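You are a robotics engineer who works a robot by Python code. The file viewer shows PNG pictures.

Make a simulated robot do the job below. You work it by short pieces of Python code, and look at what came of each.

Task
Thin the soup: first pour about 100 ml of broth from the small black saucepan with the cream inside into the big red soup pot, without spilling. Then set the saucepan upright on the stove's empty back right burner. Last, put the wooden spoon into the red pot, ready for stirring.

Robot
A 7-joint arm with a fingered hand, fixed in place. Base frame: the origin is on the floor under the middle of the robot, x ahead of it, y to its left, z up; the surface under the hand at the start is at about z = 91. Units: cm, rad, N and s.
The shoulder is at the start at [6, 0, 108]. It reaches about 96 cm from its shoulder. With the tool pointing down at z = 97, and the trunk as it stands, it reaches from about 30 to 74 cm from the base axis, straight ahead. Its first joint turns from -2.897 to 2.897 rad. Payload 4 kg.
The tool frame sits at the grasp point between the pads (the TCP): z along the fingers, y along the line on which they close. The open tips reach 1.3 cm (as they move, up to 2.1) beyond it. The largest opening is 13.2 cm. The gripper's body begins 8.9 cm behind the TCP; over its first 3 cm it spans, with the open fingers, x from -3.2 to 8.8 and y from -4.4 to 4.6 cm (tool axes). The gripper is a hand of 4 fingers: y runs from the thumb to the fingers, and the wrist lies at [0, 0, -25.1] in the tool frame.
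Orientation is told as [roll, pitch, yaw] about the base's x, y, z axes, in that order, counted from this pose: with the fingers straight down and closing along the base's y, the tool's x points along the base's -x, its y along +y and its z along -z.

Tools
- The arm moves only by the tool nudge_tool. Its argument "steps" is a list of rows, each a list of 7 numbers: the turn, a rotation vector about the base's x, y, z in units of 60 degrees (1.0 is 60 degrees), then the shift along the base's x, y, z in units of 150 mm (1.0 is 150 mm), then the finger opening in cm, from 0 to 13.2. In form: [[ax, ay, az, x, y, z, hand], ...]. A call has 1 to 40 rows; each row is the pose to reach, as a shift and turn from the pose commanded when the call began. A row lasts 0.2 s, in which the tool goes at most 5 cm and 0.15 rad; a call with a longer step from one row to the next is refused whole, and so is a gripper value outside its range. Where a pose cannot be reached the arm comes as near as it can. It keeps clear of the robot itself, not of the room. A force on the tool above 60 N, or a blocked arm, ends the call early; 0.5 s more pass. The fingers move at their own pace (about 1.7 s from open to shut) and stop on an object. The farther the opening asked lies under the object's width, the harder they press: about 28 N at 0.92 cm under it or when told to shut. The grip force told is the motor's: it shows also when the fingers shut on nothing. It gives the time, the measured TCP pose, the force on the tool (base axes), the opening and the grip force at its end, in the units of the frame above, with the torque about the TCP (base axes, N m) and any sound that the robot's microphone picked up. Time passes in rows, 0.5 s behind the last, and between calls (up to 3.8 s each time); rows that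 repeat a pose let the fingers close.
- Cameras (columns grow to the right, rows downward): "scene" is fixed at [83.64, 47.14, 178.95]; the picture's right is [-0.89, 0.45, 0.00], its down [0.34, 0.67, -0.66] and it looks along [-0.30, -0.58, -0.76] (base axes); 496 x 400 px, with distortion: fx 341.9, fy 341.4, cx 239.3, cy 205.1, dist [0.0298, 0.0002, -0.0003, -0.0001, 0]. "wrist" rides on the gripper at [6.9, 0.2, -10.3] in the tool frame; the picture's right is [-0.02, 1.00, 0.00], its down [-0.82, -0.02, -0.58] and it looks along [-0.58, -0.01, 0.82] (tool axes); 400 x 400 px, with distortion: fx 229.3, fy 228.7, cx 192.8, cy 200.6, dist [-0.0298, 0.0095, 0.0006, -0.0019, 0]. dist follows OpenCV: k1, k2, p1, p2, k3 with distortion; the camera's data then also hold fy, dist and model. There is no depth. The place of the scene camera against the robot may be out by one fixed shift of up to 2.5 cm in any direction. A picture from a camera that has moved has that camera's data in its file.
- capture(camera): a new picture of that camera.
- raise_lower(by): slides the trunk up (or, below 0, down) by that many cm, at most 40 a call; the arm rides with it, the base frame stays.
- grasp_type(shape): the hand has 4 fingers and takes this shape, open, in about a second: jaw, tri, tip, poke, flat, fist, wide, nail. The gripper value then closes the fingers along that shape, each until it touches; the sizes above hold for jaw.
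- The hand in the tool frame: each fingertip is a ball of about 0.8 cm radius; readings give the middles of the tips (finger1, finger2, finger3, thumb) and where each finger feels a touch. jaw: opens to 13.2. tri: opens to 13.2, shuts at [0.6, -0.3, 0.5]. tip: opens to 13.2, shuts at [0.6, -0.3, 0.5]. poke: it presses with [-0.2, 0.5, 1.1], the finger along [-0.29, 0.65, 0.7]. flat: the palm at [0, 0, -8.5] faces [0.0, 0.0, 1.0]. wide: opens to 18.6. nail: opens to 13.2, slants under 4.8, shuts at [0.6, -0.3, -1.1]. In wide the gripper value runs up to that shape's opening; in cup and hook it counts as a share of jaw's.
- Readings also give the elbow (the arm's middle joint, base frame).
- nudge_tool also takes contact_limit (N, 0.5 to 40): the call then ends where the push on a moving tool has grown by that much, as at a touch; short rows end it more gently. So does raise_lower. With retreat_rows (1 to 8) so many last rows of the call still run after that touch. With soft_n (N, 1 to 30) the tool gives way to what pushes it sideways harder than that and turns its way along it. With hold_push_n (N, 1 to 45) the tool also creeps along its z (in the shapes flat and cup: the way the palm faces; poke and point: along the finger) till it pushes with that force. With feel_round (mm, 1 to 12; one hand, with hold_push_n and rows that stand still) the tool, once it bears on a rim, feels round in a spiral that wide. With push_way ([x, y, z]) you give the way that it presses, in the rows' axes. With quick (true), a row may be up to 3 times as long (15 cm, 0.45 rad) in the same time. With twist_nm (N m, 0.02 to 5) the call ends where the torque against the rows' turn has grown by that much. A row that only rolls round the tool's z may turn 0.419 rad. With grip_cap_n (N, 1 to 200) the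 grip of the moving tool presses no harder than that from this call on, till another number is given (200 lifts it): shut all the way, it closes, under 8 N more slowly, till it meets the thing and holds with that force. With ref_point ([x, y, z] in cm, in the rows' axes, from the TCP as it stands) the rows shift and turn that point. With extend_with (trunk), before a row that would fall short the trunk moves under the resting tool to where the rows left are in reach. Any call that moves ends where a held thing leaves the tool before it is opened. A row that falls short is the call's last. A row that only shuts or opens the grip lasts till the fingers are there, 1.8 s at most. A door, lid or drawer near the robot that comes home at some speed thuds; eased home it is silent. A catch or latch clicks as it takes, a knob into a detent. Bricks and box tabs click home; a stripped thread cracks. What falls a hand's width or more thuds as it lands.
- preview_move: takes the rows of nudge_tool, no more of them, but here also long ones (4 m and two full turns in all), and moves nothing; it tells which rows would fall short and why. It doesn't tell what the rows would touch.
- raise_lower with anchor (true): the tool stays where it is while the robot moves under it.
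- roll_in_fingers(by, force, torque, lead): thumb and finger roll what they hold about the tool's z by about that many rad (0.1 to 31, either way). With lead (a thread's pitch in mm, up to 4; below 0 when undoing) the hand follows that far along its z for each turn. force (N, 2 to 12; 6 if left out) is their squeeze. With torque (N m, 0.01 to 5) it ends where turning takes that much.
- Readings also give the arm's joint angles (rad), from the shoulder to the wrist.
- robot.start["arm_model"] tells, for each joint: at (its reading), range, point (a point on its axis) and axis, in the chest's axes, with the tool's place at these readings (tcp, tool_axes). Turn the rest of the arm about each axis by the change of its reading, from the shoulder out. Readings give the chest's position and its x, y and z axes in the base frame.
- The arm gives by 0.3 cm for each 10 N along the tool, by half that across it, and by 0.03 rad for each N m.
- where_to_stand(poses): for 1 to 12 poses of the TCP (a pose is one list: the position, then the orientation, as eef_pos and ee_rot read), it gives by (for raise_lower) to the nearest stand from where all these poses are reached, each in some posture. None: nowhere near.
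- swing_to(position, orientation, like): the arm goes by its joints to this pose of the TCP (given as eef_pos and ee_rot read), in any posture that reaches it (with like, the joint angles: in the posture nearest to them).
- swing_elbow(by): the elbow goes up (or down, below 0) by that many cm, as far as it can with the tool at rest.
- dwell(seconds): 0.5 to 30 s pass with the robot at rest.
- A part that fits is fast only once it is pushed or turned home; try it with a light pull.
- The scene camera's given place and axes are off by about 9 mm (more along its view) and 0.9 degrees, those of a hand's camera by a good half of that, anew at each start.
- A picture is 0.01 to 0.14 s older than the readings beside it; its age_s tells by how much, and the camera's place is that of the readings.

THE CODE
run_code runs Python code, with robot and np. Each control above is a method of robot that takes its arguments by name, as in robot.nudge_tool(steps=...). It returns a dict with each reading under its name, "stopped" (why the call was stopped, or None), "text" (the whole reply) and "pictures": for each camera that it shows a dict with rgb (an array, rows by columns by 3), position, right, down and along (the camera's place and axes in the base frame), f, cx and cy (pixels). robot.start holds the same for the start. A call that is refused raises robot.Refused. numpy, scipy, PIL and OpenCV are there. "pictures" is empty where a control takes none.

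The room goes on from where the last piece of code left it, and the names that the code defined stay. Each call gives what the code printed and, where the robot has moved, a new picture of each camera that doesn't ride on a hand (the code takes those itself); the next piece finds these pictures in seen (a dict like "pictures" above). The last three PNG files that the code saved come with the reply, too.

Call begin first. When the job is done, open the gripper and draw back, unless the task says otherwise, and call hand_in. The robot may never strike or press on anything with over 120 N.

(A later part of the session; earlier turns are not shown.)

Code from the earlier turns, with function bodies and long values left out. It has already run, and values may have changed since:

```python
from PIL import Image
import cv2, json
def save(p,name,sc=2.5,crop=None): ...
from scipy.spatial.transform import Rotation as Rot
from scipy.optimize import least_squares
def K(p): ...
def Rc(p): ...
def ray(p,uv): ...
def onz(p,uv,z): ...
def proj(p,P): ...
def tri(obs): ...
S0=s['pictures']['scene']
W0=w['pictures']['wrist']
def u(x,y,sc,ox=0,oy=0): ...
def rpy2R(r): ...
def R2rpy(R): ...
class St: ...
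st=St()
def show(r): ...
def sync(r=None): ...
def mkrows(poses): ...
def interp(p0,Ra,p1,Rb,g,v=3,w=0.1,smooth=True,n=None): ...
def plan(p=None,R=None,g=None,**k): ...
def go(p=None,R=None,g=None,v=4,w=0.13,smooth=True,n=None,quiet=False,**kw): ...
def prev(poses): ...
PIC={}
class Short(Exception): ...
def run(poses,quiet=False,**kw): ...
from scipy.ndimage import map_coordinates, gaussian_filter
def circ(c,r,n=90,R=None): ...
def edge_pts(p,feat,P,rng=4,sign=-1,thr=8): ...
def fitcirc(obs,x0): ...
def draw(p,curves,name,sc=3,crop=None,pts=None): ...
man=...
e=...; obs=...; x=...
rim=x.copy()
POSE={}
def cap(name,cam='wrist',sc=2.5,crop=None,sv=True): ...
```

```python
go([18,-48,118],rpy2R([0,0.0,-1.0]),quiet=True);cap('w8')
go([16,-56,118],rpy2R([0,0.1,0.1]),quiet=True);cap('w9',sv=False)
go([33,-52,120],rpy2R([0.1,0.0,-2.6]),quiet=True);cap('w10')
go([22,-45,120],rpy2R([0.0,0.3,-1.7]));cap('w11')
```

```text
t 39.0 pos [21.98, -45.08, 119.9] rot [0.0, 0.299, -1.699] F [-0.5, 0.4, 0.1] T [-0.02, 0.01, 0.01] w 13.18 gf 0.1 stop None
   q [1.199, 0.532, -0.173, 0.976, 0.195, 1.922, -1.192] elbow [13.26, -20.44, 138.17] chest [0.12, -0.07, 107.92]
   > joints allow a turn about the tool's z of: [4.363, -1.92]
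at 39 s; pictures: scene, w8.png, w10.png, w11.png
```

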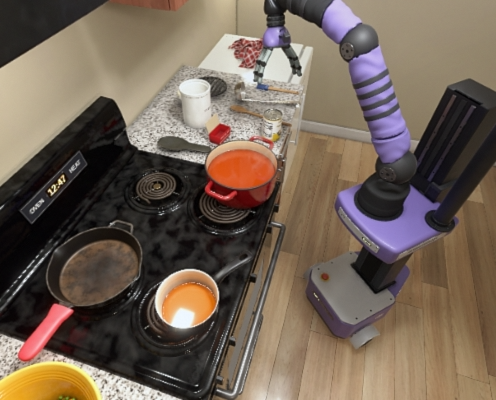

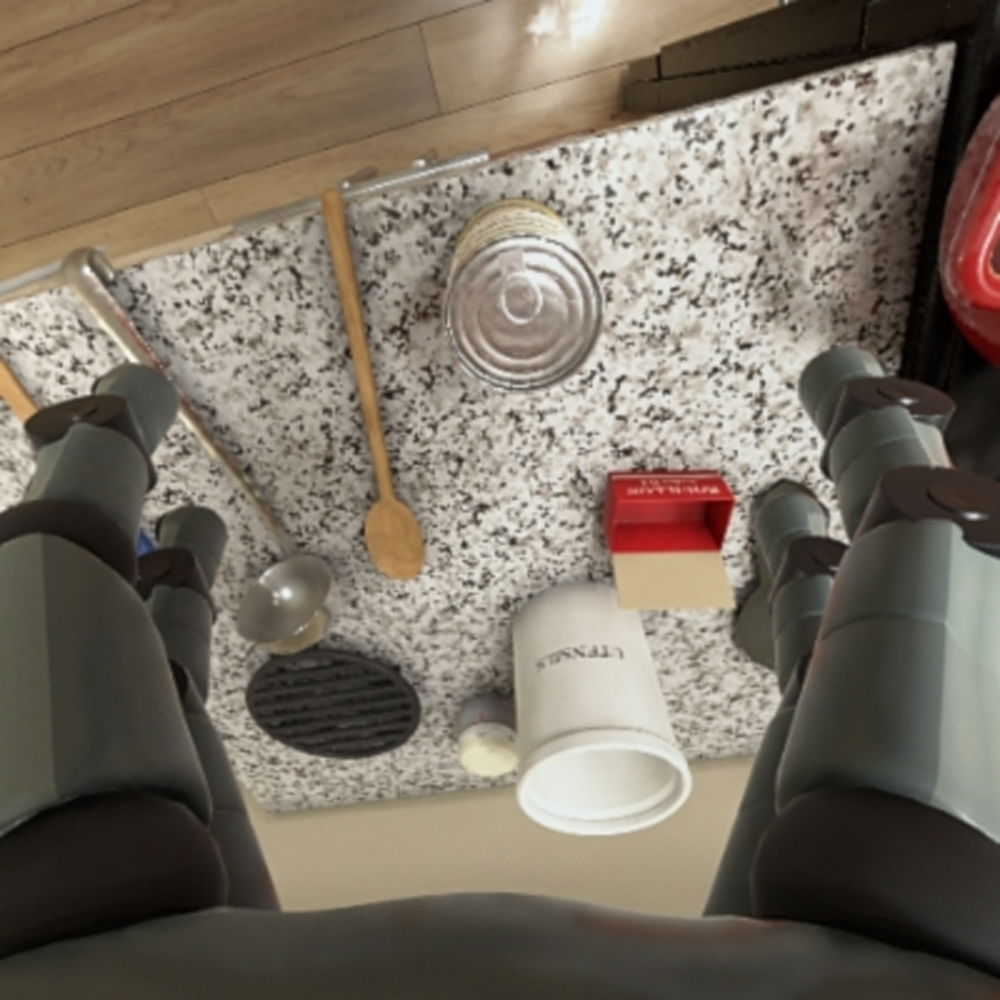

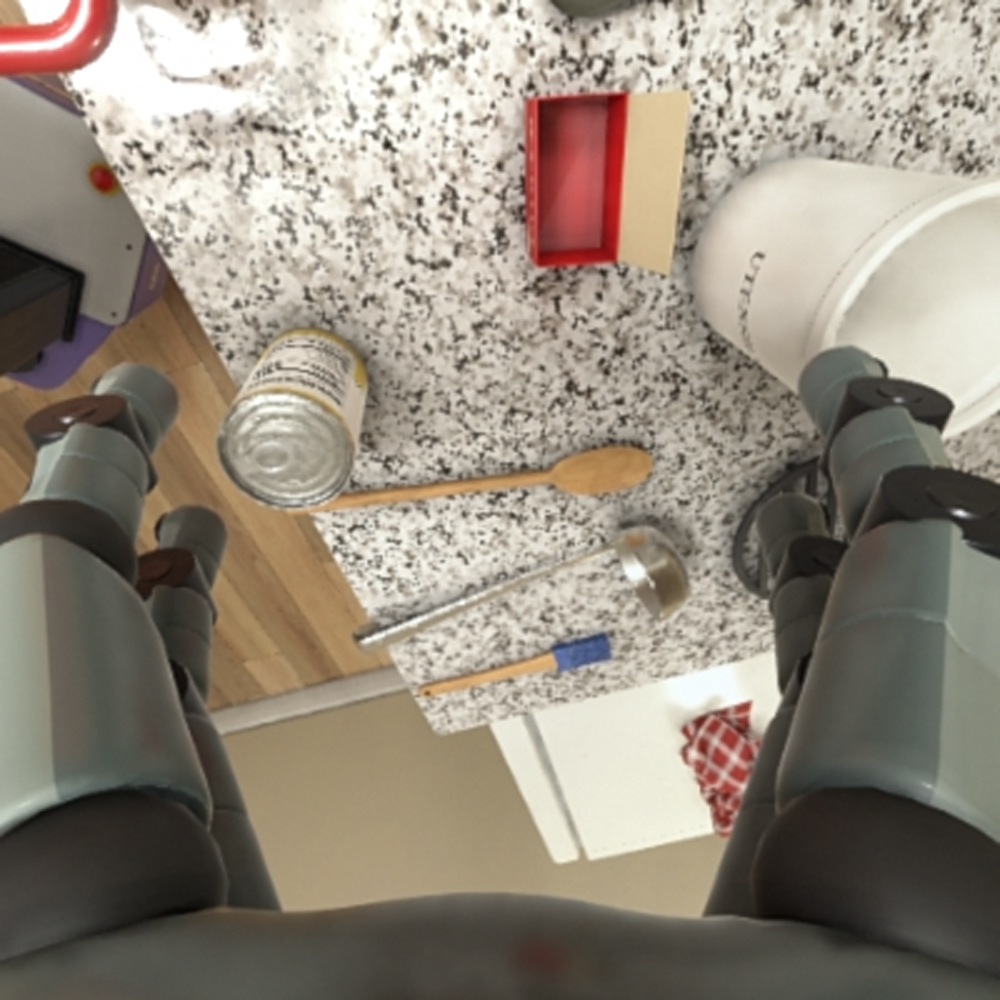

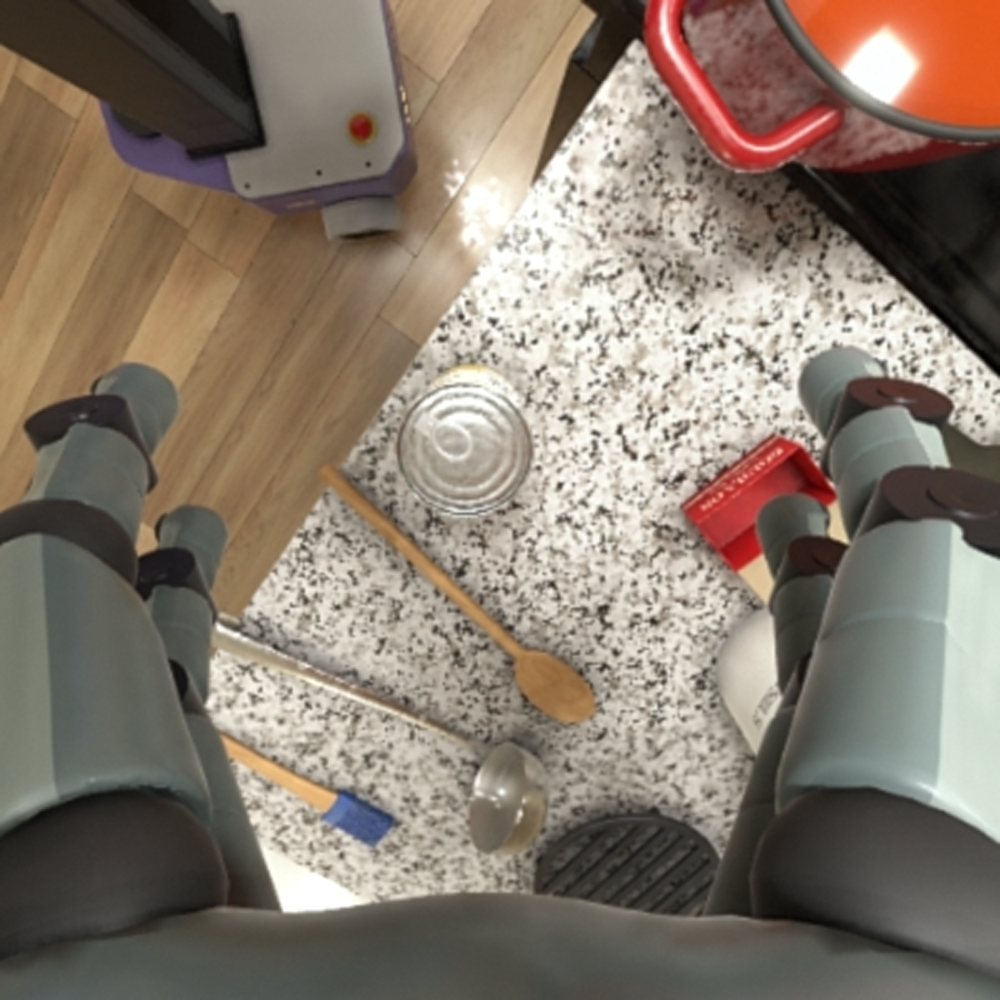

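```python
def fixcam(p,c):
    q=dict(p); R=Rc(p); Rn=R@Rot.from_rotvec(c[3:6]).as_matrix()
    q['position']=np.array(p['position'])+R@c[:3]; q['right'],q['down'],q['along']=Rn.T; return q
hm=np.ones((400,400),np.uint8)
cv2.fillPoly(hm,[np.array([(0,155),(35,140),(75,140),(95,205),(95,290),(120,355),(275,355),(300,280),(297,195),(315,135),(360,135),(400,170),(400,400),(0,400)])],0)
res_=0.15
xs=np.arange(0,70,res_);ys=np.arange(-90,-25,res_);GX,GY=np.meshgrid(xs,ys)
def ortho(p,z):
    P=np.c_[GX.ravel(),GY.ravel(),np.full(GX.size,z)]
    c=(P-p['position'])@Rc(p); uv=proj(p,P).astype(np.float32); uv[(c[:,2]<1)|(np.abs(c[:,:2]).max(1)>1.1*c[:,2])]=-100
    mx,my=uv[:,0].reshape(GX.shape),uv[:,1].reshape(GX.shape)
    g=cv2.cvtColor(p['rgb'],cv2.COLOR_RGB2GRAY)
    return cv2.remap(g,mx,my,cv2.INTER_CUBIC),cv2.remap(hm,mx,my,cv2.INTER_NEAREST)
names=['w0','w6','w7','w8','w9','w10','w11']
O={k:ortho(PIC[k],91) for k in names}
M=[];h=14;sr=14
for i,a in enumerate(names):
  for b in names[i+1:]:
    n=0
    for y in range(h+sr,len(ys)-h-sr,16):
      for x in range(h+sr,len(xs)-h-sr,16):
        if O[a][1][y-h:y+h+1,x-h:x+h+1].min()==0 or O[b][1][y-h:y+h+1,x-h:x+h+1].min()==0: continue
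        T=O[a][0][y-h:y+h+1,x-h:x+h+1]
        if T.std()<22 or T.mean()<140 or cv2.Laplacian(T,cv2.CV_32F).std()<15: continue
        r=cv2.matchTemplate(O[b][0][y-h-sr:y+h+sr+1,x-h-sr:x+h+sr+1],T,cv2.TM_CCOEFF_NORMED)
        j,k=np.unravel_index(r.argmax(),r.shape)
        if r.max()<.8 or not(0<j<2*sr and 0<k<2*sr): continue
        dx=k-sr+.5*(r[j,k-1]-r[j,k+1])/(r[j,k-1]-2*r[j,k]+r[j,k+1]);dy=j-sr+.5*(r[j-1,k]-r[j+1,k])/(r[j-1,k]-2*r[j,k]+r[j+1,k])
        M.append((a,b,proj(PIC[a],[xs[x],ys[y],91]),proj(PIC[b],[xs[x]+dx*res_,ys[y]+dy*res_,91])));n+=1
    print(a,b,n,end='; ')
from collections import defaultdict
G=defaultdict(list)
for a,b,ua,ub in M: G[a,b].append((*ua,*ub))
G={k:np.array(v) for k,v in G.items() if len(v)>2}
def f(x,per=True):
    C={k:fixcam(PIC[k],x[:6]+(x[7+6*i:13+6*i] if per else 0)) for i,k in enumerate(names)}
    r=[((onz(C[a],v[:,:2],x[6])-onz(C[b],v[:,2:],x[6]))[:,:2]).ravel()/.06 for (a,b),v in G.items()]
    r=np.concatenate(r); r=np.sign(r)*np.sqrt(2*np.log1p(r*r/2))
    pr=[x[:3]/.4,x[3:6]/.008]
    if per: pr.append((x[7:].reshape(-1,6)/[.07,.07,.07,.0025,.0025,.0025]).ravel())
    return np.concatenate([r]+pr)
x0=np.r_[np.zeros(6),91]
r1=least_squares(lambda x:f(x,False),x0,x_scale=[1,1,1,.02,.02,.02,1]);print('\n',np.round(r1.x,4).tolist(),np.median(np.abs(f(x0,False))),np.median(np.abs(r1.fun)))
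r2=least_squares(f,np.r_[r1.x,np.zeros(6*len(names))],x_scale='jac');print(np.round(r2.x[:7],4).tolist(),np.median(np.abs(r2.fun)))
print(np.round(np.sqrt(np.diag(np.linalg.inv(r2.jac.T@r2.jac)))[:7],4).tolist())
print(np.round(r2.x[7:].reshape(-1,6)*[1,1,1,100,100,100],2))
```

```text
w0 w6 23; w0 w7 69; w0 w8 38; w0 w9 47; w0 w10 47; w0 w11 54; w6 w7 26; w6 w8 10; w6 w9 20; w6 w10 13; w6 w11 12; w7 w8 101; w7 w9 93; w7 w10 123; w7 w11 126; w8 w9 73; w8 w10 89; w8 w11 112; w9 w10 96; w9 w11 111; w10 w11 141; 
 [0.0176, 0.1515, -0.0254, -0.0003, -0.0069, 0.0, 90.8793] 2.1405059336962236 0.811309167324081
[-0.0525, 0.2017, -0.1481, -0.0017, -0.0047, -0.0014, 91.0452] 0.12007025637810881
[0.0444, 0.1206, 0.2009, 0.0011, 0.0016, 0.0022, 0.2588]
[[ 0.01  0.05 -0.07  0.19  0.02 -0.05]
 [-0.04  0.01 -0.04  0.01 -0.16  0.04]
 [-0.05 -0.05 -0.01 -0.14  0.06  0.02]
 [ 0.1  -0.03  0.02 -0.2   0.13 -0.03]
 [-0.03 -0.02  0.03  0.05 -0.29 -0.06]
 [ 0.04  0.02 -0.04  0.04  0.09  0.05]
 [-0.02  0.02  0.1   0.02  0.11  0.01]]
at 39 s; pictures: none, as the robot has not moved
```

```python
CAL=r2.x[:6].copy()
RAW=dict(PIC)
for k in PIC:
    if k[0]=='w': PIC[k]=fixcam(RAW[k],CAL+(r2.x[7+6*names.index(k):13+6*names.index(k)] if k in names else 0))
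def cap(name,cam='wrist',sc=2.5,crop=None,sv=True):
    p=robot.capture(camera=cam)['pictures'][cam]; RAW[name]=p
    if cam=='wrist': p=fixcam(p,CAL)
    PIC[name]=p
    POSE[name]=(np.array(st.last['eef_pos']),rpy2R(st.last['ee_rot']))
    if sv: save(p,name+'.png',sc,crop)
    return p
def okmask(uv): 
    q=np.round(uv).astype(int); ok=(q>1).all(1)&(q<398).all(1); ok[ok]=hm[q[ok,1],q[ok,0]]>0; return ok
x=rim.copy()
for it in range(2):
    obs=[]
    for k in man:
        p=PIC[k]; uv,_=edge_pts(p,p['rgb'].astype(float).max(2),circ(x[:3],x[3]),3,thr=30); obs.append((p,uv[okmask(uv)]))
    x,e=fitcirc(obs,x)
print('rim',x,e);rim=x.copy()
# broth edge
def sat(p): 
    a=p['rgb'].astype(float); return (a[...,0]-a[...,2])
x=np.array([rim[0],rim[1],95.8,7.2])
for it in range(3):
    obs=[]
    for k in man:
        p=PIC[k]; uv,_=edge_pts(p,sat(p),circ(x[:3],x[3]),4,thr=20)
        X=onz(p,uv,rim[2]); uv=uv[np.linalg.norm(X[:,:2]-rim[:2],axis=1)<7.0]; obs.append((p,uv))
    x,e=fitcirc(obs,x)
print('broth',x,e);br=x.copy()
ims=[draw(PIC['w2'],[circ(rim[:3],rim[3]),circ(br[:3],br[3])],None,6,(150,150,280,260)),draw(PIC['w3'],[circ(rim[:3],rim[3]),circ(br[:3],br[3])],None,6,(205,145,335,255))]
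Image.fromarray(np.hstack(ims)).save('a.png')
potm={'w0':[(367,440),(570,264),(757,420),(545,601),(410,335),(700,545),(420,550)],'w5':[(82,340),(240,197),(501,400),(335,573),(430,260),(450,530)],'w6':[(160,20),(220,220),(470,380),(700,280),(812,20)]}
x,e=fitcirc([(PIC[k],np.array([u(*q,2.5) for q in v])) for k,v in potm.items()],[45,-26,104,11]);print('pot outer',x,e);pot=x.copy()
x=np.array([pot[0],pot[1],101,10.5])
for it in range(3):
    obs=[]
    for k in potm:
        p=PIC[k]; a=p['rgb'].astype(float); uv,_=edge_pts(p,255*(a[...,0]-a[...,1])/(a[...,0]+20),circ(x[:3],x[3]),7 if it==0 else 4,thr=12); uv=uv[okmask(uv)]
        X=onz(p,uv,pot[2]); uv=uv[np.linalg.norm(X[:,:2]-pot[:2],axis=1)<pot[3]-.8]; obs.append((p,uv))
    x,e=fitcirc(obs,x)
print('soup',x,e);soup=x.copy()
Image.fromarray(np.hstack([draw(PIC[k],[circ(pot[:3],pot[3]),circ(soup[:3],soup[3])],None,2.3) for k in('w0','w5')])).save('b.png')
print('BR',tri([(PIC['w0'],u(402,622,2.5)),(PIC['w3'],u(340,706,2.5)),(PIC['w5'],u(471,616,2.5)),(PIC['w6'],u(531,519,2.5))]))
print('hole',tri([(PIC['w1'],u(473,344,2.5)),(PIC['w2'],u(456,263,2.5)),(PIC['w3'],u(419,441,2.5)),(PIC['w4'],u(531,418,2.5)),(PIC['w5'],u(871,193,2.5))]))
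print('spoon end',tri([(PIC['w7'],u(270,469,2.5)),(PIC['w8'],u(330,190,2.5)),(PIC['w11'],u(324,469,2.5))]))
print('spoon tip',tri([(PIC['w7'],u(561,634,2.5)),(PIC['w8'],u(404,579,2.5)),(PIC['w10'],u(654,464,2.5)),(PIC['w11'],u(588,716,2.5))]))
print('spoon neck',tri([(PIC['w7'],u(484,594,2.5)),(PIC['w8'],u(387,499,2.5)),(PIC['w10'],u(552,476,2.5)),(PIC['w11'],u(520,654,2.5))]))
print('can top',tri([(PIC['w7'],u(360,445,2.5)),(PIC['w8'],u(525,315,2.5)),(PIC['w10'],u(286,451,2.5)),(PIC['w11'],u(465,450,2.5))]))
```

```text
rim [ 78.44   7.91 100.71   7.83] 0.047040034288800214
broth [78.32  7.95 95.3   6.97] 0.03394605963189701
pot outer [ 45.79 -25.68 104.54  12.06] 0.0633260529652242
soup [ 45.68 -25.75 101.17  11.32] 0.059734694755059436
BR (array([ 71.67, -39.69,  93.38]), [array([ 0.2, -0.4]), array([-0.2, -0. ]), array([0.3, 0.3]), array([-0.1,  0.4])])
hole (array([ 60.68,   4.07, 100.73]), [array([-0.2,  0.2]), array([ 0.9, -1.3]), array([-0.2,  0.1]), array([-0.9,  0.7]), array([-0.9,  0.4])])
spoon end (array([  8.91, -50.37,  91.81]), [array([ 0. , -0.3]), array([-0. ,  0.7]), array([-0.4, -0.2])])
spoon tip (array([ 26.  , -74.83,  91.8 ]), [array([-0.5,  0.7]), array([-0.1, -0.1]), array([-0.3, -0.9]), array([0.4, 0.3])])
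spoon neck (array([ 21.02, -67.96,  91.78]), [array([0.5, 0.1]), array([-0.2, -0.2]), array([-0.5,  0. ]), array([0. , 0.3])])
can top (array([ 20.12, -48.3 , 101.67]), [array([-0., -0.]), array([-0.3,  0.5]), array([0., 0.]), array([-0. , -0.5])])
at 39 s; pictures: a.png, b.png
```

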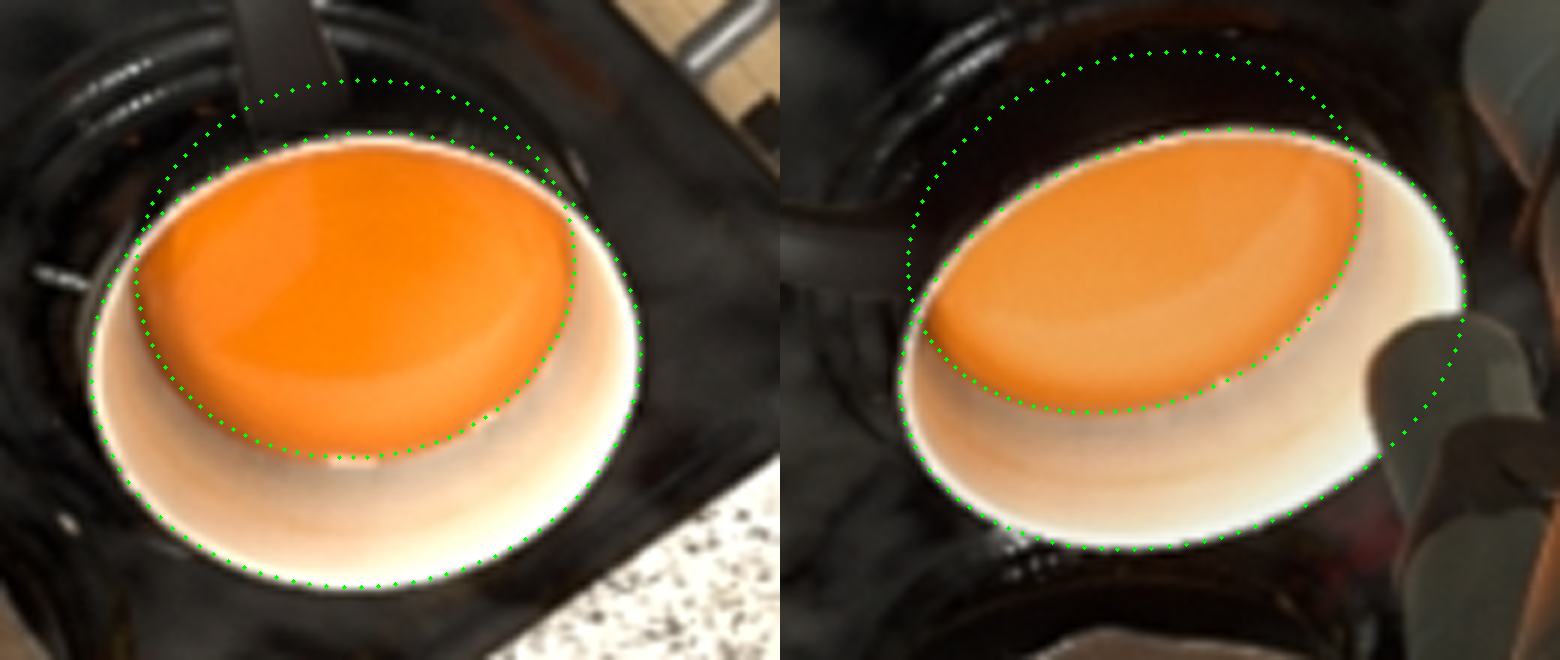

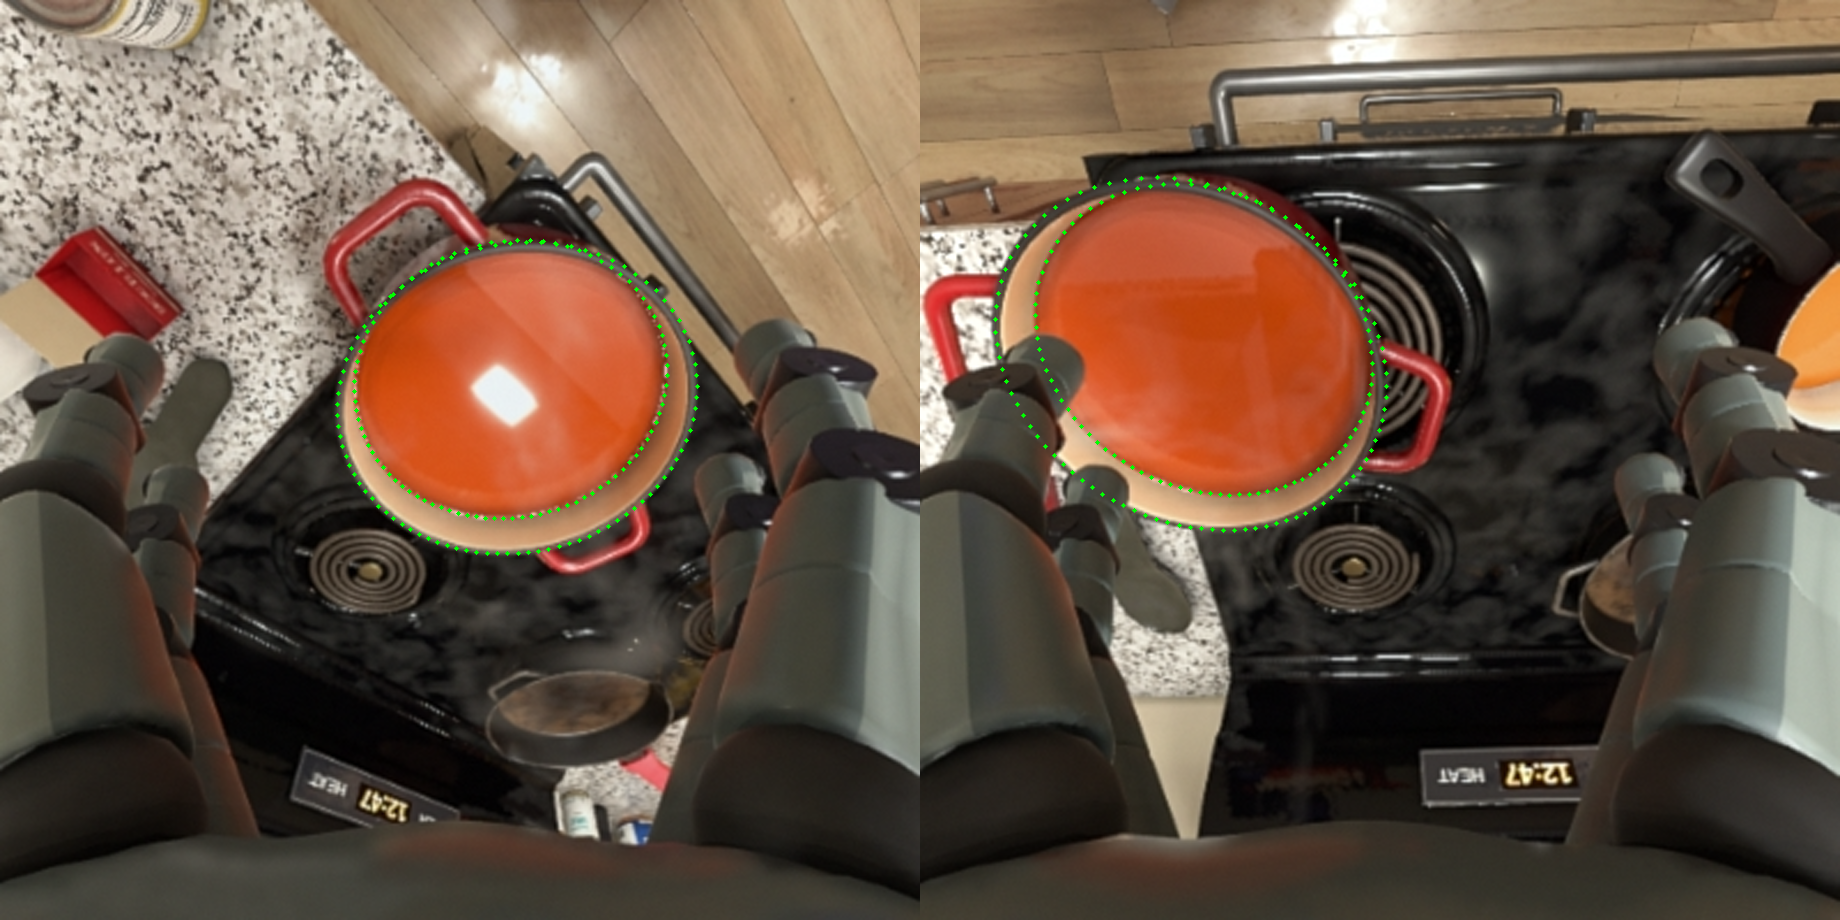

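```python
go([45,-15,124],rpy2R([0,0.0,-1.0]),quiet=True)
go([62,21,118],rpy2R([0,0.0,-1.36]),quiet=True)
go([62,19,102],rpy2R([0,0.0,-1.36]));cap('w12')
for t in (2,2,2,5,5,5):
    r=robot.dwell(seconds=t);print(t,r['wrist_force'],r['ft_torque'],r['eef_pos'])
print(r['text'])
```

```text
t 48.1 pos [61.96, 18.98, 101.83] rot [-0.001, 0.001, -1.357] F [0.0, 0.0, 0.0] T [-0.01, 0.0, 0.02] w 13.18 gf 0.0 stop None
   q [-0.148, 0.714, 0.323, 1.201, -0.22, 1.262, 0.25] elbow [32.39, 5.29, 133.39] chest [0.13, -0.07, 107.96]
   > joints allow a turn about the tool's z of: [3.142, -3.665]
2 [-0.4, -0.5, 0.2] [-0.02, -0.02, 0.01] [61.96, 18.99, 101.86]
2 [-0.6, 0.3, 0.2] [0.01, -0.04, 0.03] [61.96, 18.99, 101.86]
2 [-0.2, -0.9, 0.1] [0.0, 0.0, 0.03] [61.96, 18.99, 101.86]
5 [0.6, -0.5, 0.1] [0.04, 0.0, -0.01] [61.96, 18.99, 101.86]
5 [0.1, -0.1, 0.5] [0.0, -0.01, 0.01] [61.96, 18.99, 101.86]
5 [0.7, -0.6, -0.4] [0.0, 0.0, 0.01] [61.96, 18.99, 101.86]
clock: 69.1
eef_pos: [61.96, 18.99, 101.86]
ee_rot: [-0.001, 0.001, -1.357]
wrist_force: [0.7, -0.6, -0.4]
mean force: [0.17, -0.03, -0.11]
ft_torque: [0.0, 0.0, 0.01]
gripper_width: 13.18
grasp_force: 0.1
shape: jaw
fingertips: [[1.78, 7.41, 0.48], [-1.81, 7.41, 0.57], [-1.81, -7.42, 0.48], [1.81, -7.36, 0.56]]
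joint angles: [-0.148, 0.714, 0.323, 1.199, -0.22, 1.264, 0.25]
elbow: [32.39, 5.29, 133.39]
trunk travel left (down, up): [-52.5, 6.5]
chest position: [0.13, -0.07, 107.96]
chest axes: [[1.0, -0.0001, -0.0002], [0.0001, 1.0, -0.0001], [0.0002, 0.0001, 1.0]]
at 69 s; pictures: scene, w12.png
```

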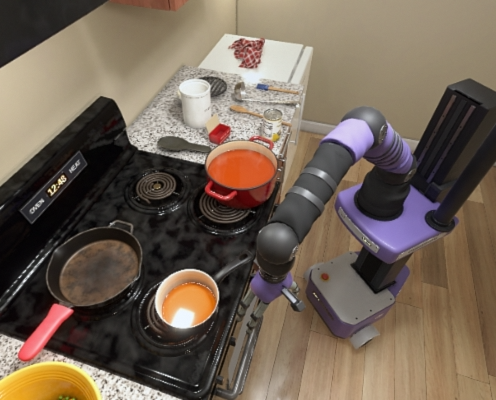

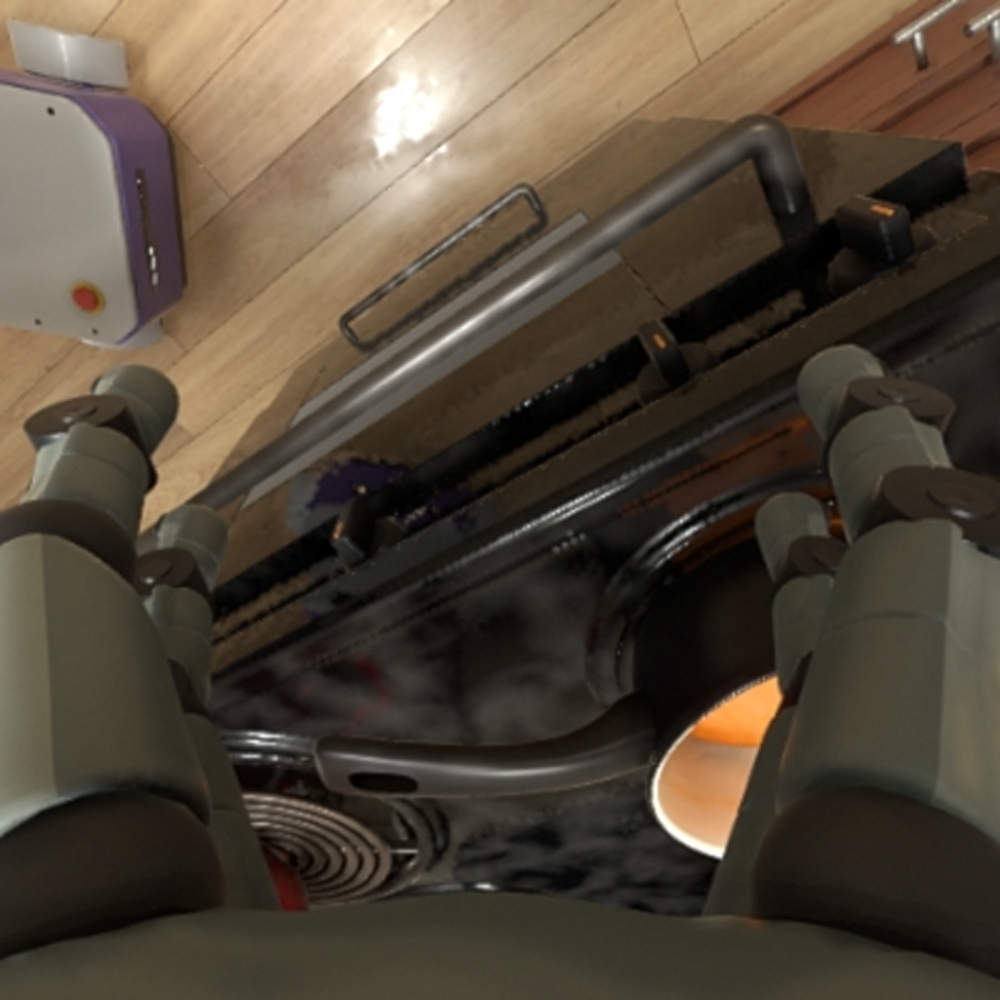

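```python
for t in (5,5,5,10,10):
    r=robot.dwell(seconds=t);print(t,r['mean force'])
hd=np.array([78.44-60.68,7.91-4.07,0]);hd/=np.linalg.norm(hd);hn=np.array([-hd[1],hd[0],0]);Z=np.array([0,0,1.])
print(np.arctan2(hd[1],hd[0]))
def rect(p,o,ax,ay,xr,yr,ppc=50,gamma=.55):
    xs_=np.arange(xr[0],xr[1],1/ppc);ys_=np.arange(yr[1],yr[0],-1/ppc);X,Y=np.meshgrid(xs_,ys_)
    P=o+X.ravel()[:,None]*ax+Y.ravel()[:,None]*ay; uv=proj(p,P).astype(np.float32)
    im=cv2.remap(p['rgb'],uv[:,0].reshape(X.shape),uv[:,1].reshape(X.shape),cv2.INTER_CUBIC)
    im=(255*(im/255.)**gamma).astype(np.uint8)
    for a in range(int(np.ceil(xr[0])),int(xr[1])+1):
        for b in range(int(np.ceil(yr[0])),int(yr[1])+1):
            cv2.circle(im,(int((a-xr[0])*ppc),int((yr[1]-b)*ppc)),2,(0,255,0),-1)
        cv2.putText(im,str(a),(int((a-xr[0])*ppc)-10,14),0,.45,(255,255,0),1)
    for b in range(int(np.ceil(yr[0])),int(yr[1])+1): cv2.putText(im,str(b),(0,int((yr[1]-b)*ppc)+5),0,.45,(255,255,0),1)
    return im
c0=np.array([rim[0],rim[1],0])
Image.fromarray(np.vstack([rect(PIC[k],c0,hd,Z,(-23,-4),(95,103.5)) for k in('w12','w3','w4')])).save('a.png')
Image.fromarray(np.vstack([rect(PIC[k],c0+100*Z,hd,hn,(-23,-4),(-3.5,3.5)) for k in('w1','w2','w5')])).save('b.png')
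```

```text
5 [-0.03, 0.06, 0.03]
5 [0.16, -0.02, -0.05]
5 [-0.09, 0.13, 0.02]
10 [0.03, 0.02, 0.05]
10 [-0.04, 0.12, 0.06]
0.21293834957939717
at 104 s; pictures: scene, a.png, b.png
```

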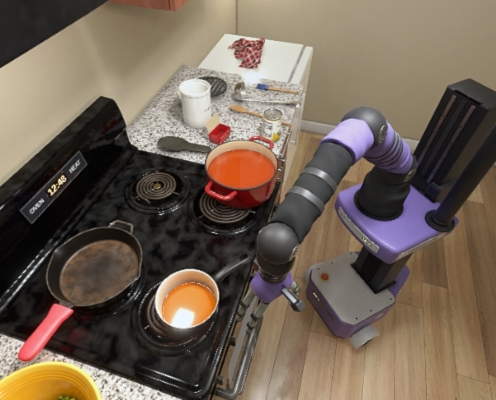

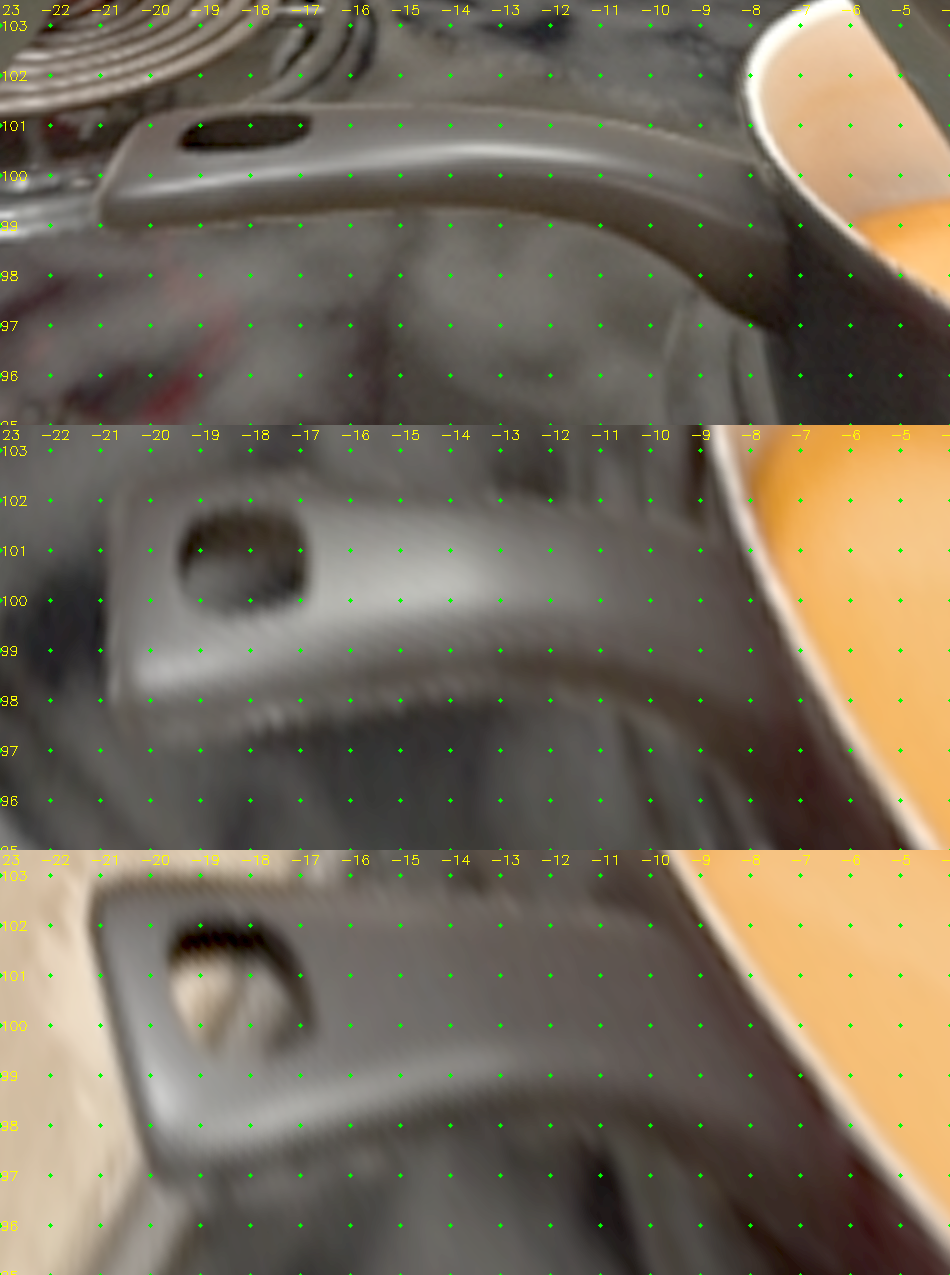

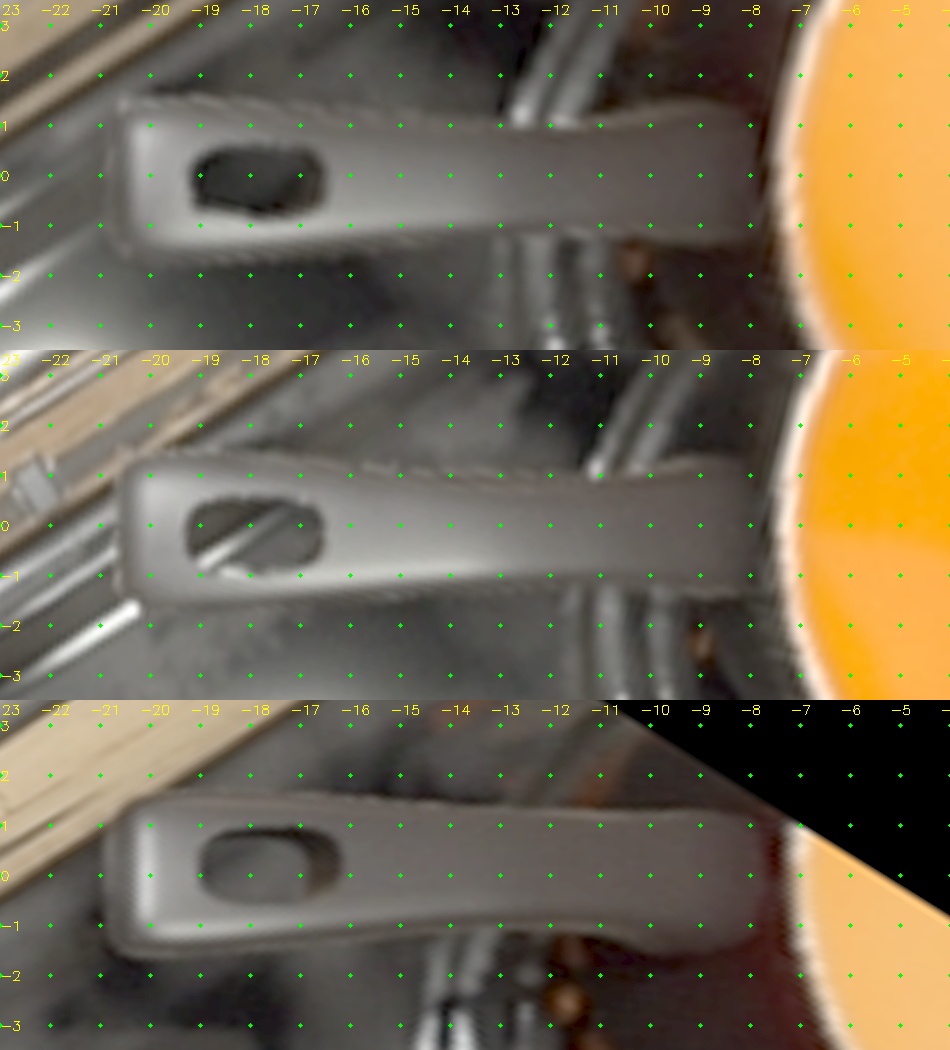

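```python
yaw0=0.213
go([62,19,112],quiet=True)
G0=c0+hd*-11.8
go(G0+[0,0,110],rpy2R([0,0,yaw0]),quiet=True)
r=go(g=2.2,n=2);print(r['fingertips'])
cap('w13');cap('s13','scene',7,(150,150,320,330))
r=go(g=5.0,n=2);print(r['fingertips'])
cap('w14')
```

```text
t 112.0 pos [66.82, 5.38, 109.86] rot [-0.003, -0.001, 0.216] F [-0.1, 0.6, -0.1] T [0.0, 0.0, 0.03] w 2.05 gf 0.0 stop None
   q [0.162, 0.805, 0.616, 0.859, -0.433, 1.576, -1.496] elbow [34.66, -2.79, 131.33] chest [0.1, 0.05, 107.98]
   > mean force: [0.03, 0.0, -0.15]
   > joints allow a turn about the tool's z of: [4.887, -1.571]
[[1.71, 1.54, 0.39], [-1.81, 1.6, 0.55], [-1.84, -1.52, 0.47], [1.79, -1.76, 0.56]]
t 113.0 pos [66.82, 5.38, 109.86] rot [-0.003, -0.001, 0.216] F [-0.2, 0.2, 0.3] T [0.0, 0.0, 0.01] w 4.94 gf 0.1 stop None
   q [0.162, 0.805, 0.616, 0.859, -0.433, 1.576, -1.496] elbow [34.66, -2.79, 131.33] chest [0.1, 0.05, 107.98]
   > mean force: [0.14, 0.06, -0.19]
   > joints allow a turn about the tool's z of: [4.887, -1.571]
[[1.79, 3.33, 0.54], [-1.82, 3.24, 0.51], [-1.79, -3.31, 0.54], [1.77, -3.29, 0.45]]
at 113 s; pictures: scene, w13.png, s13.png, w14.png
```

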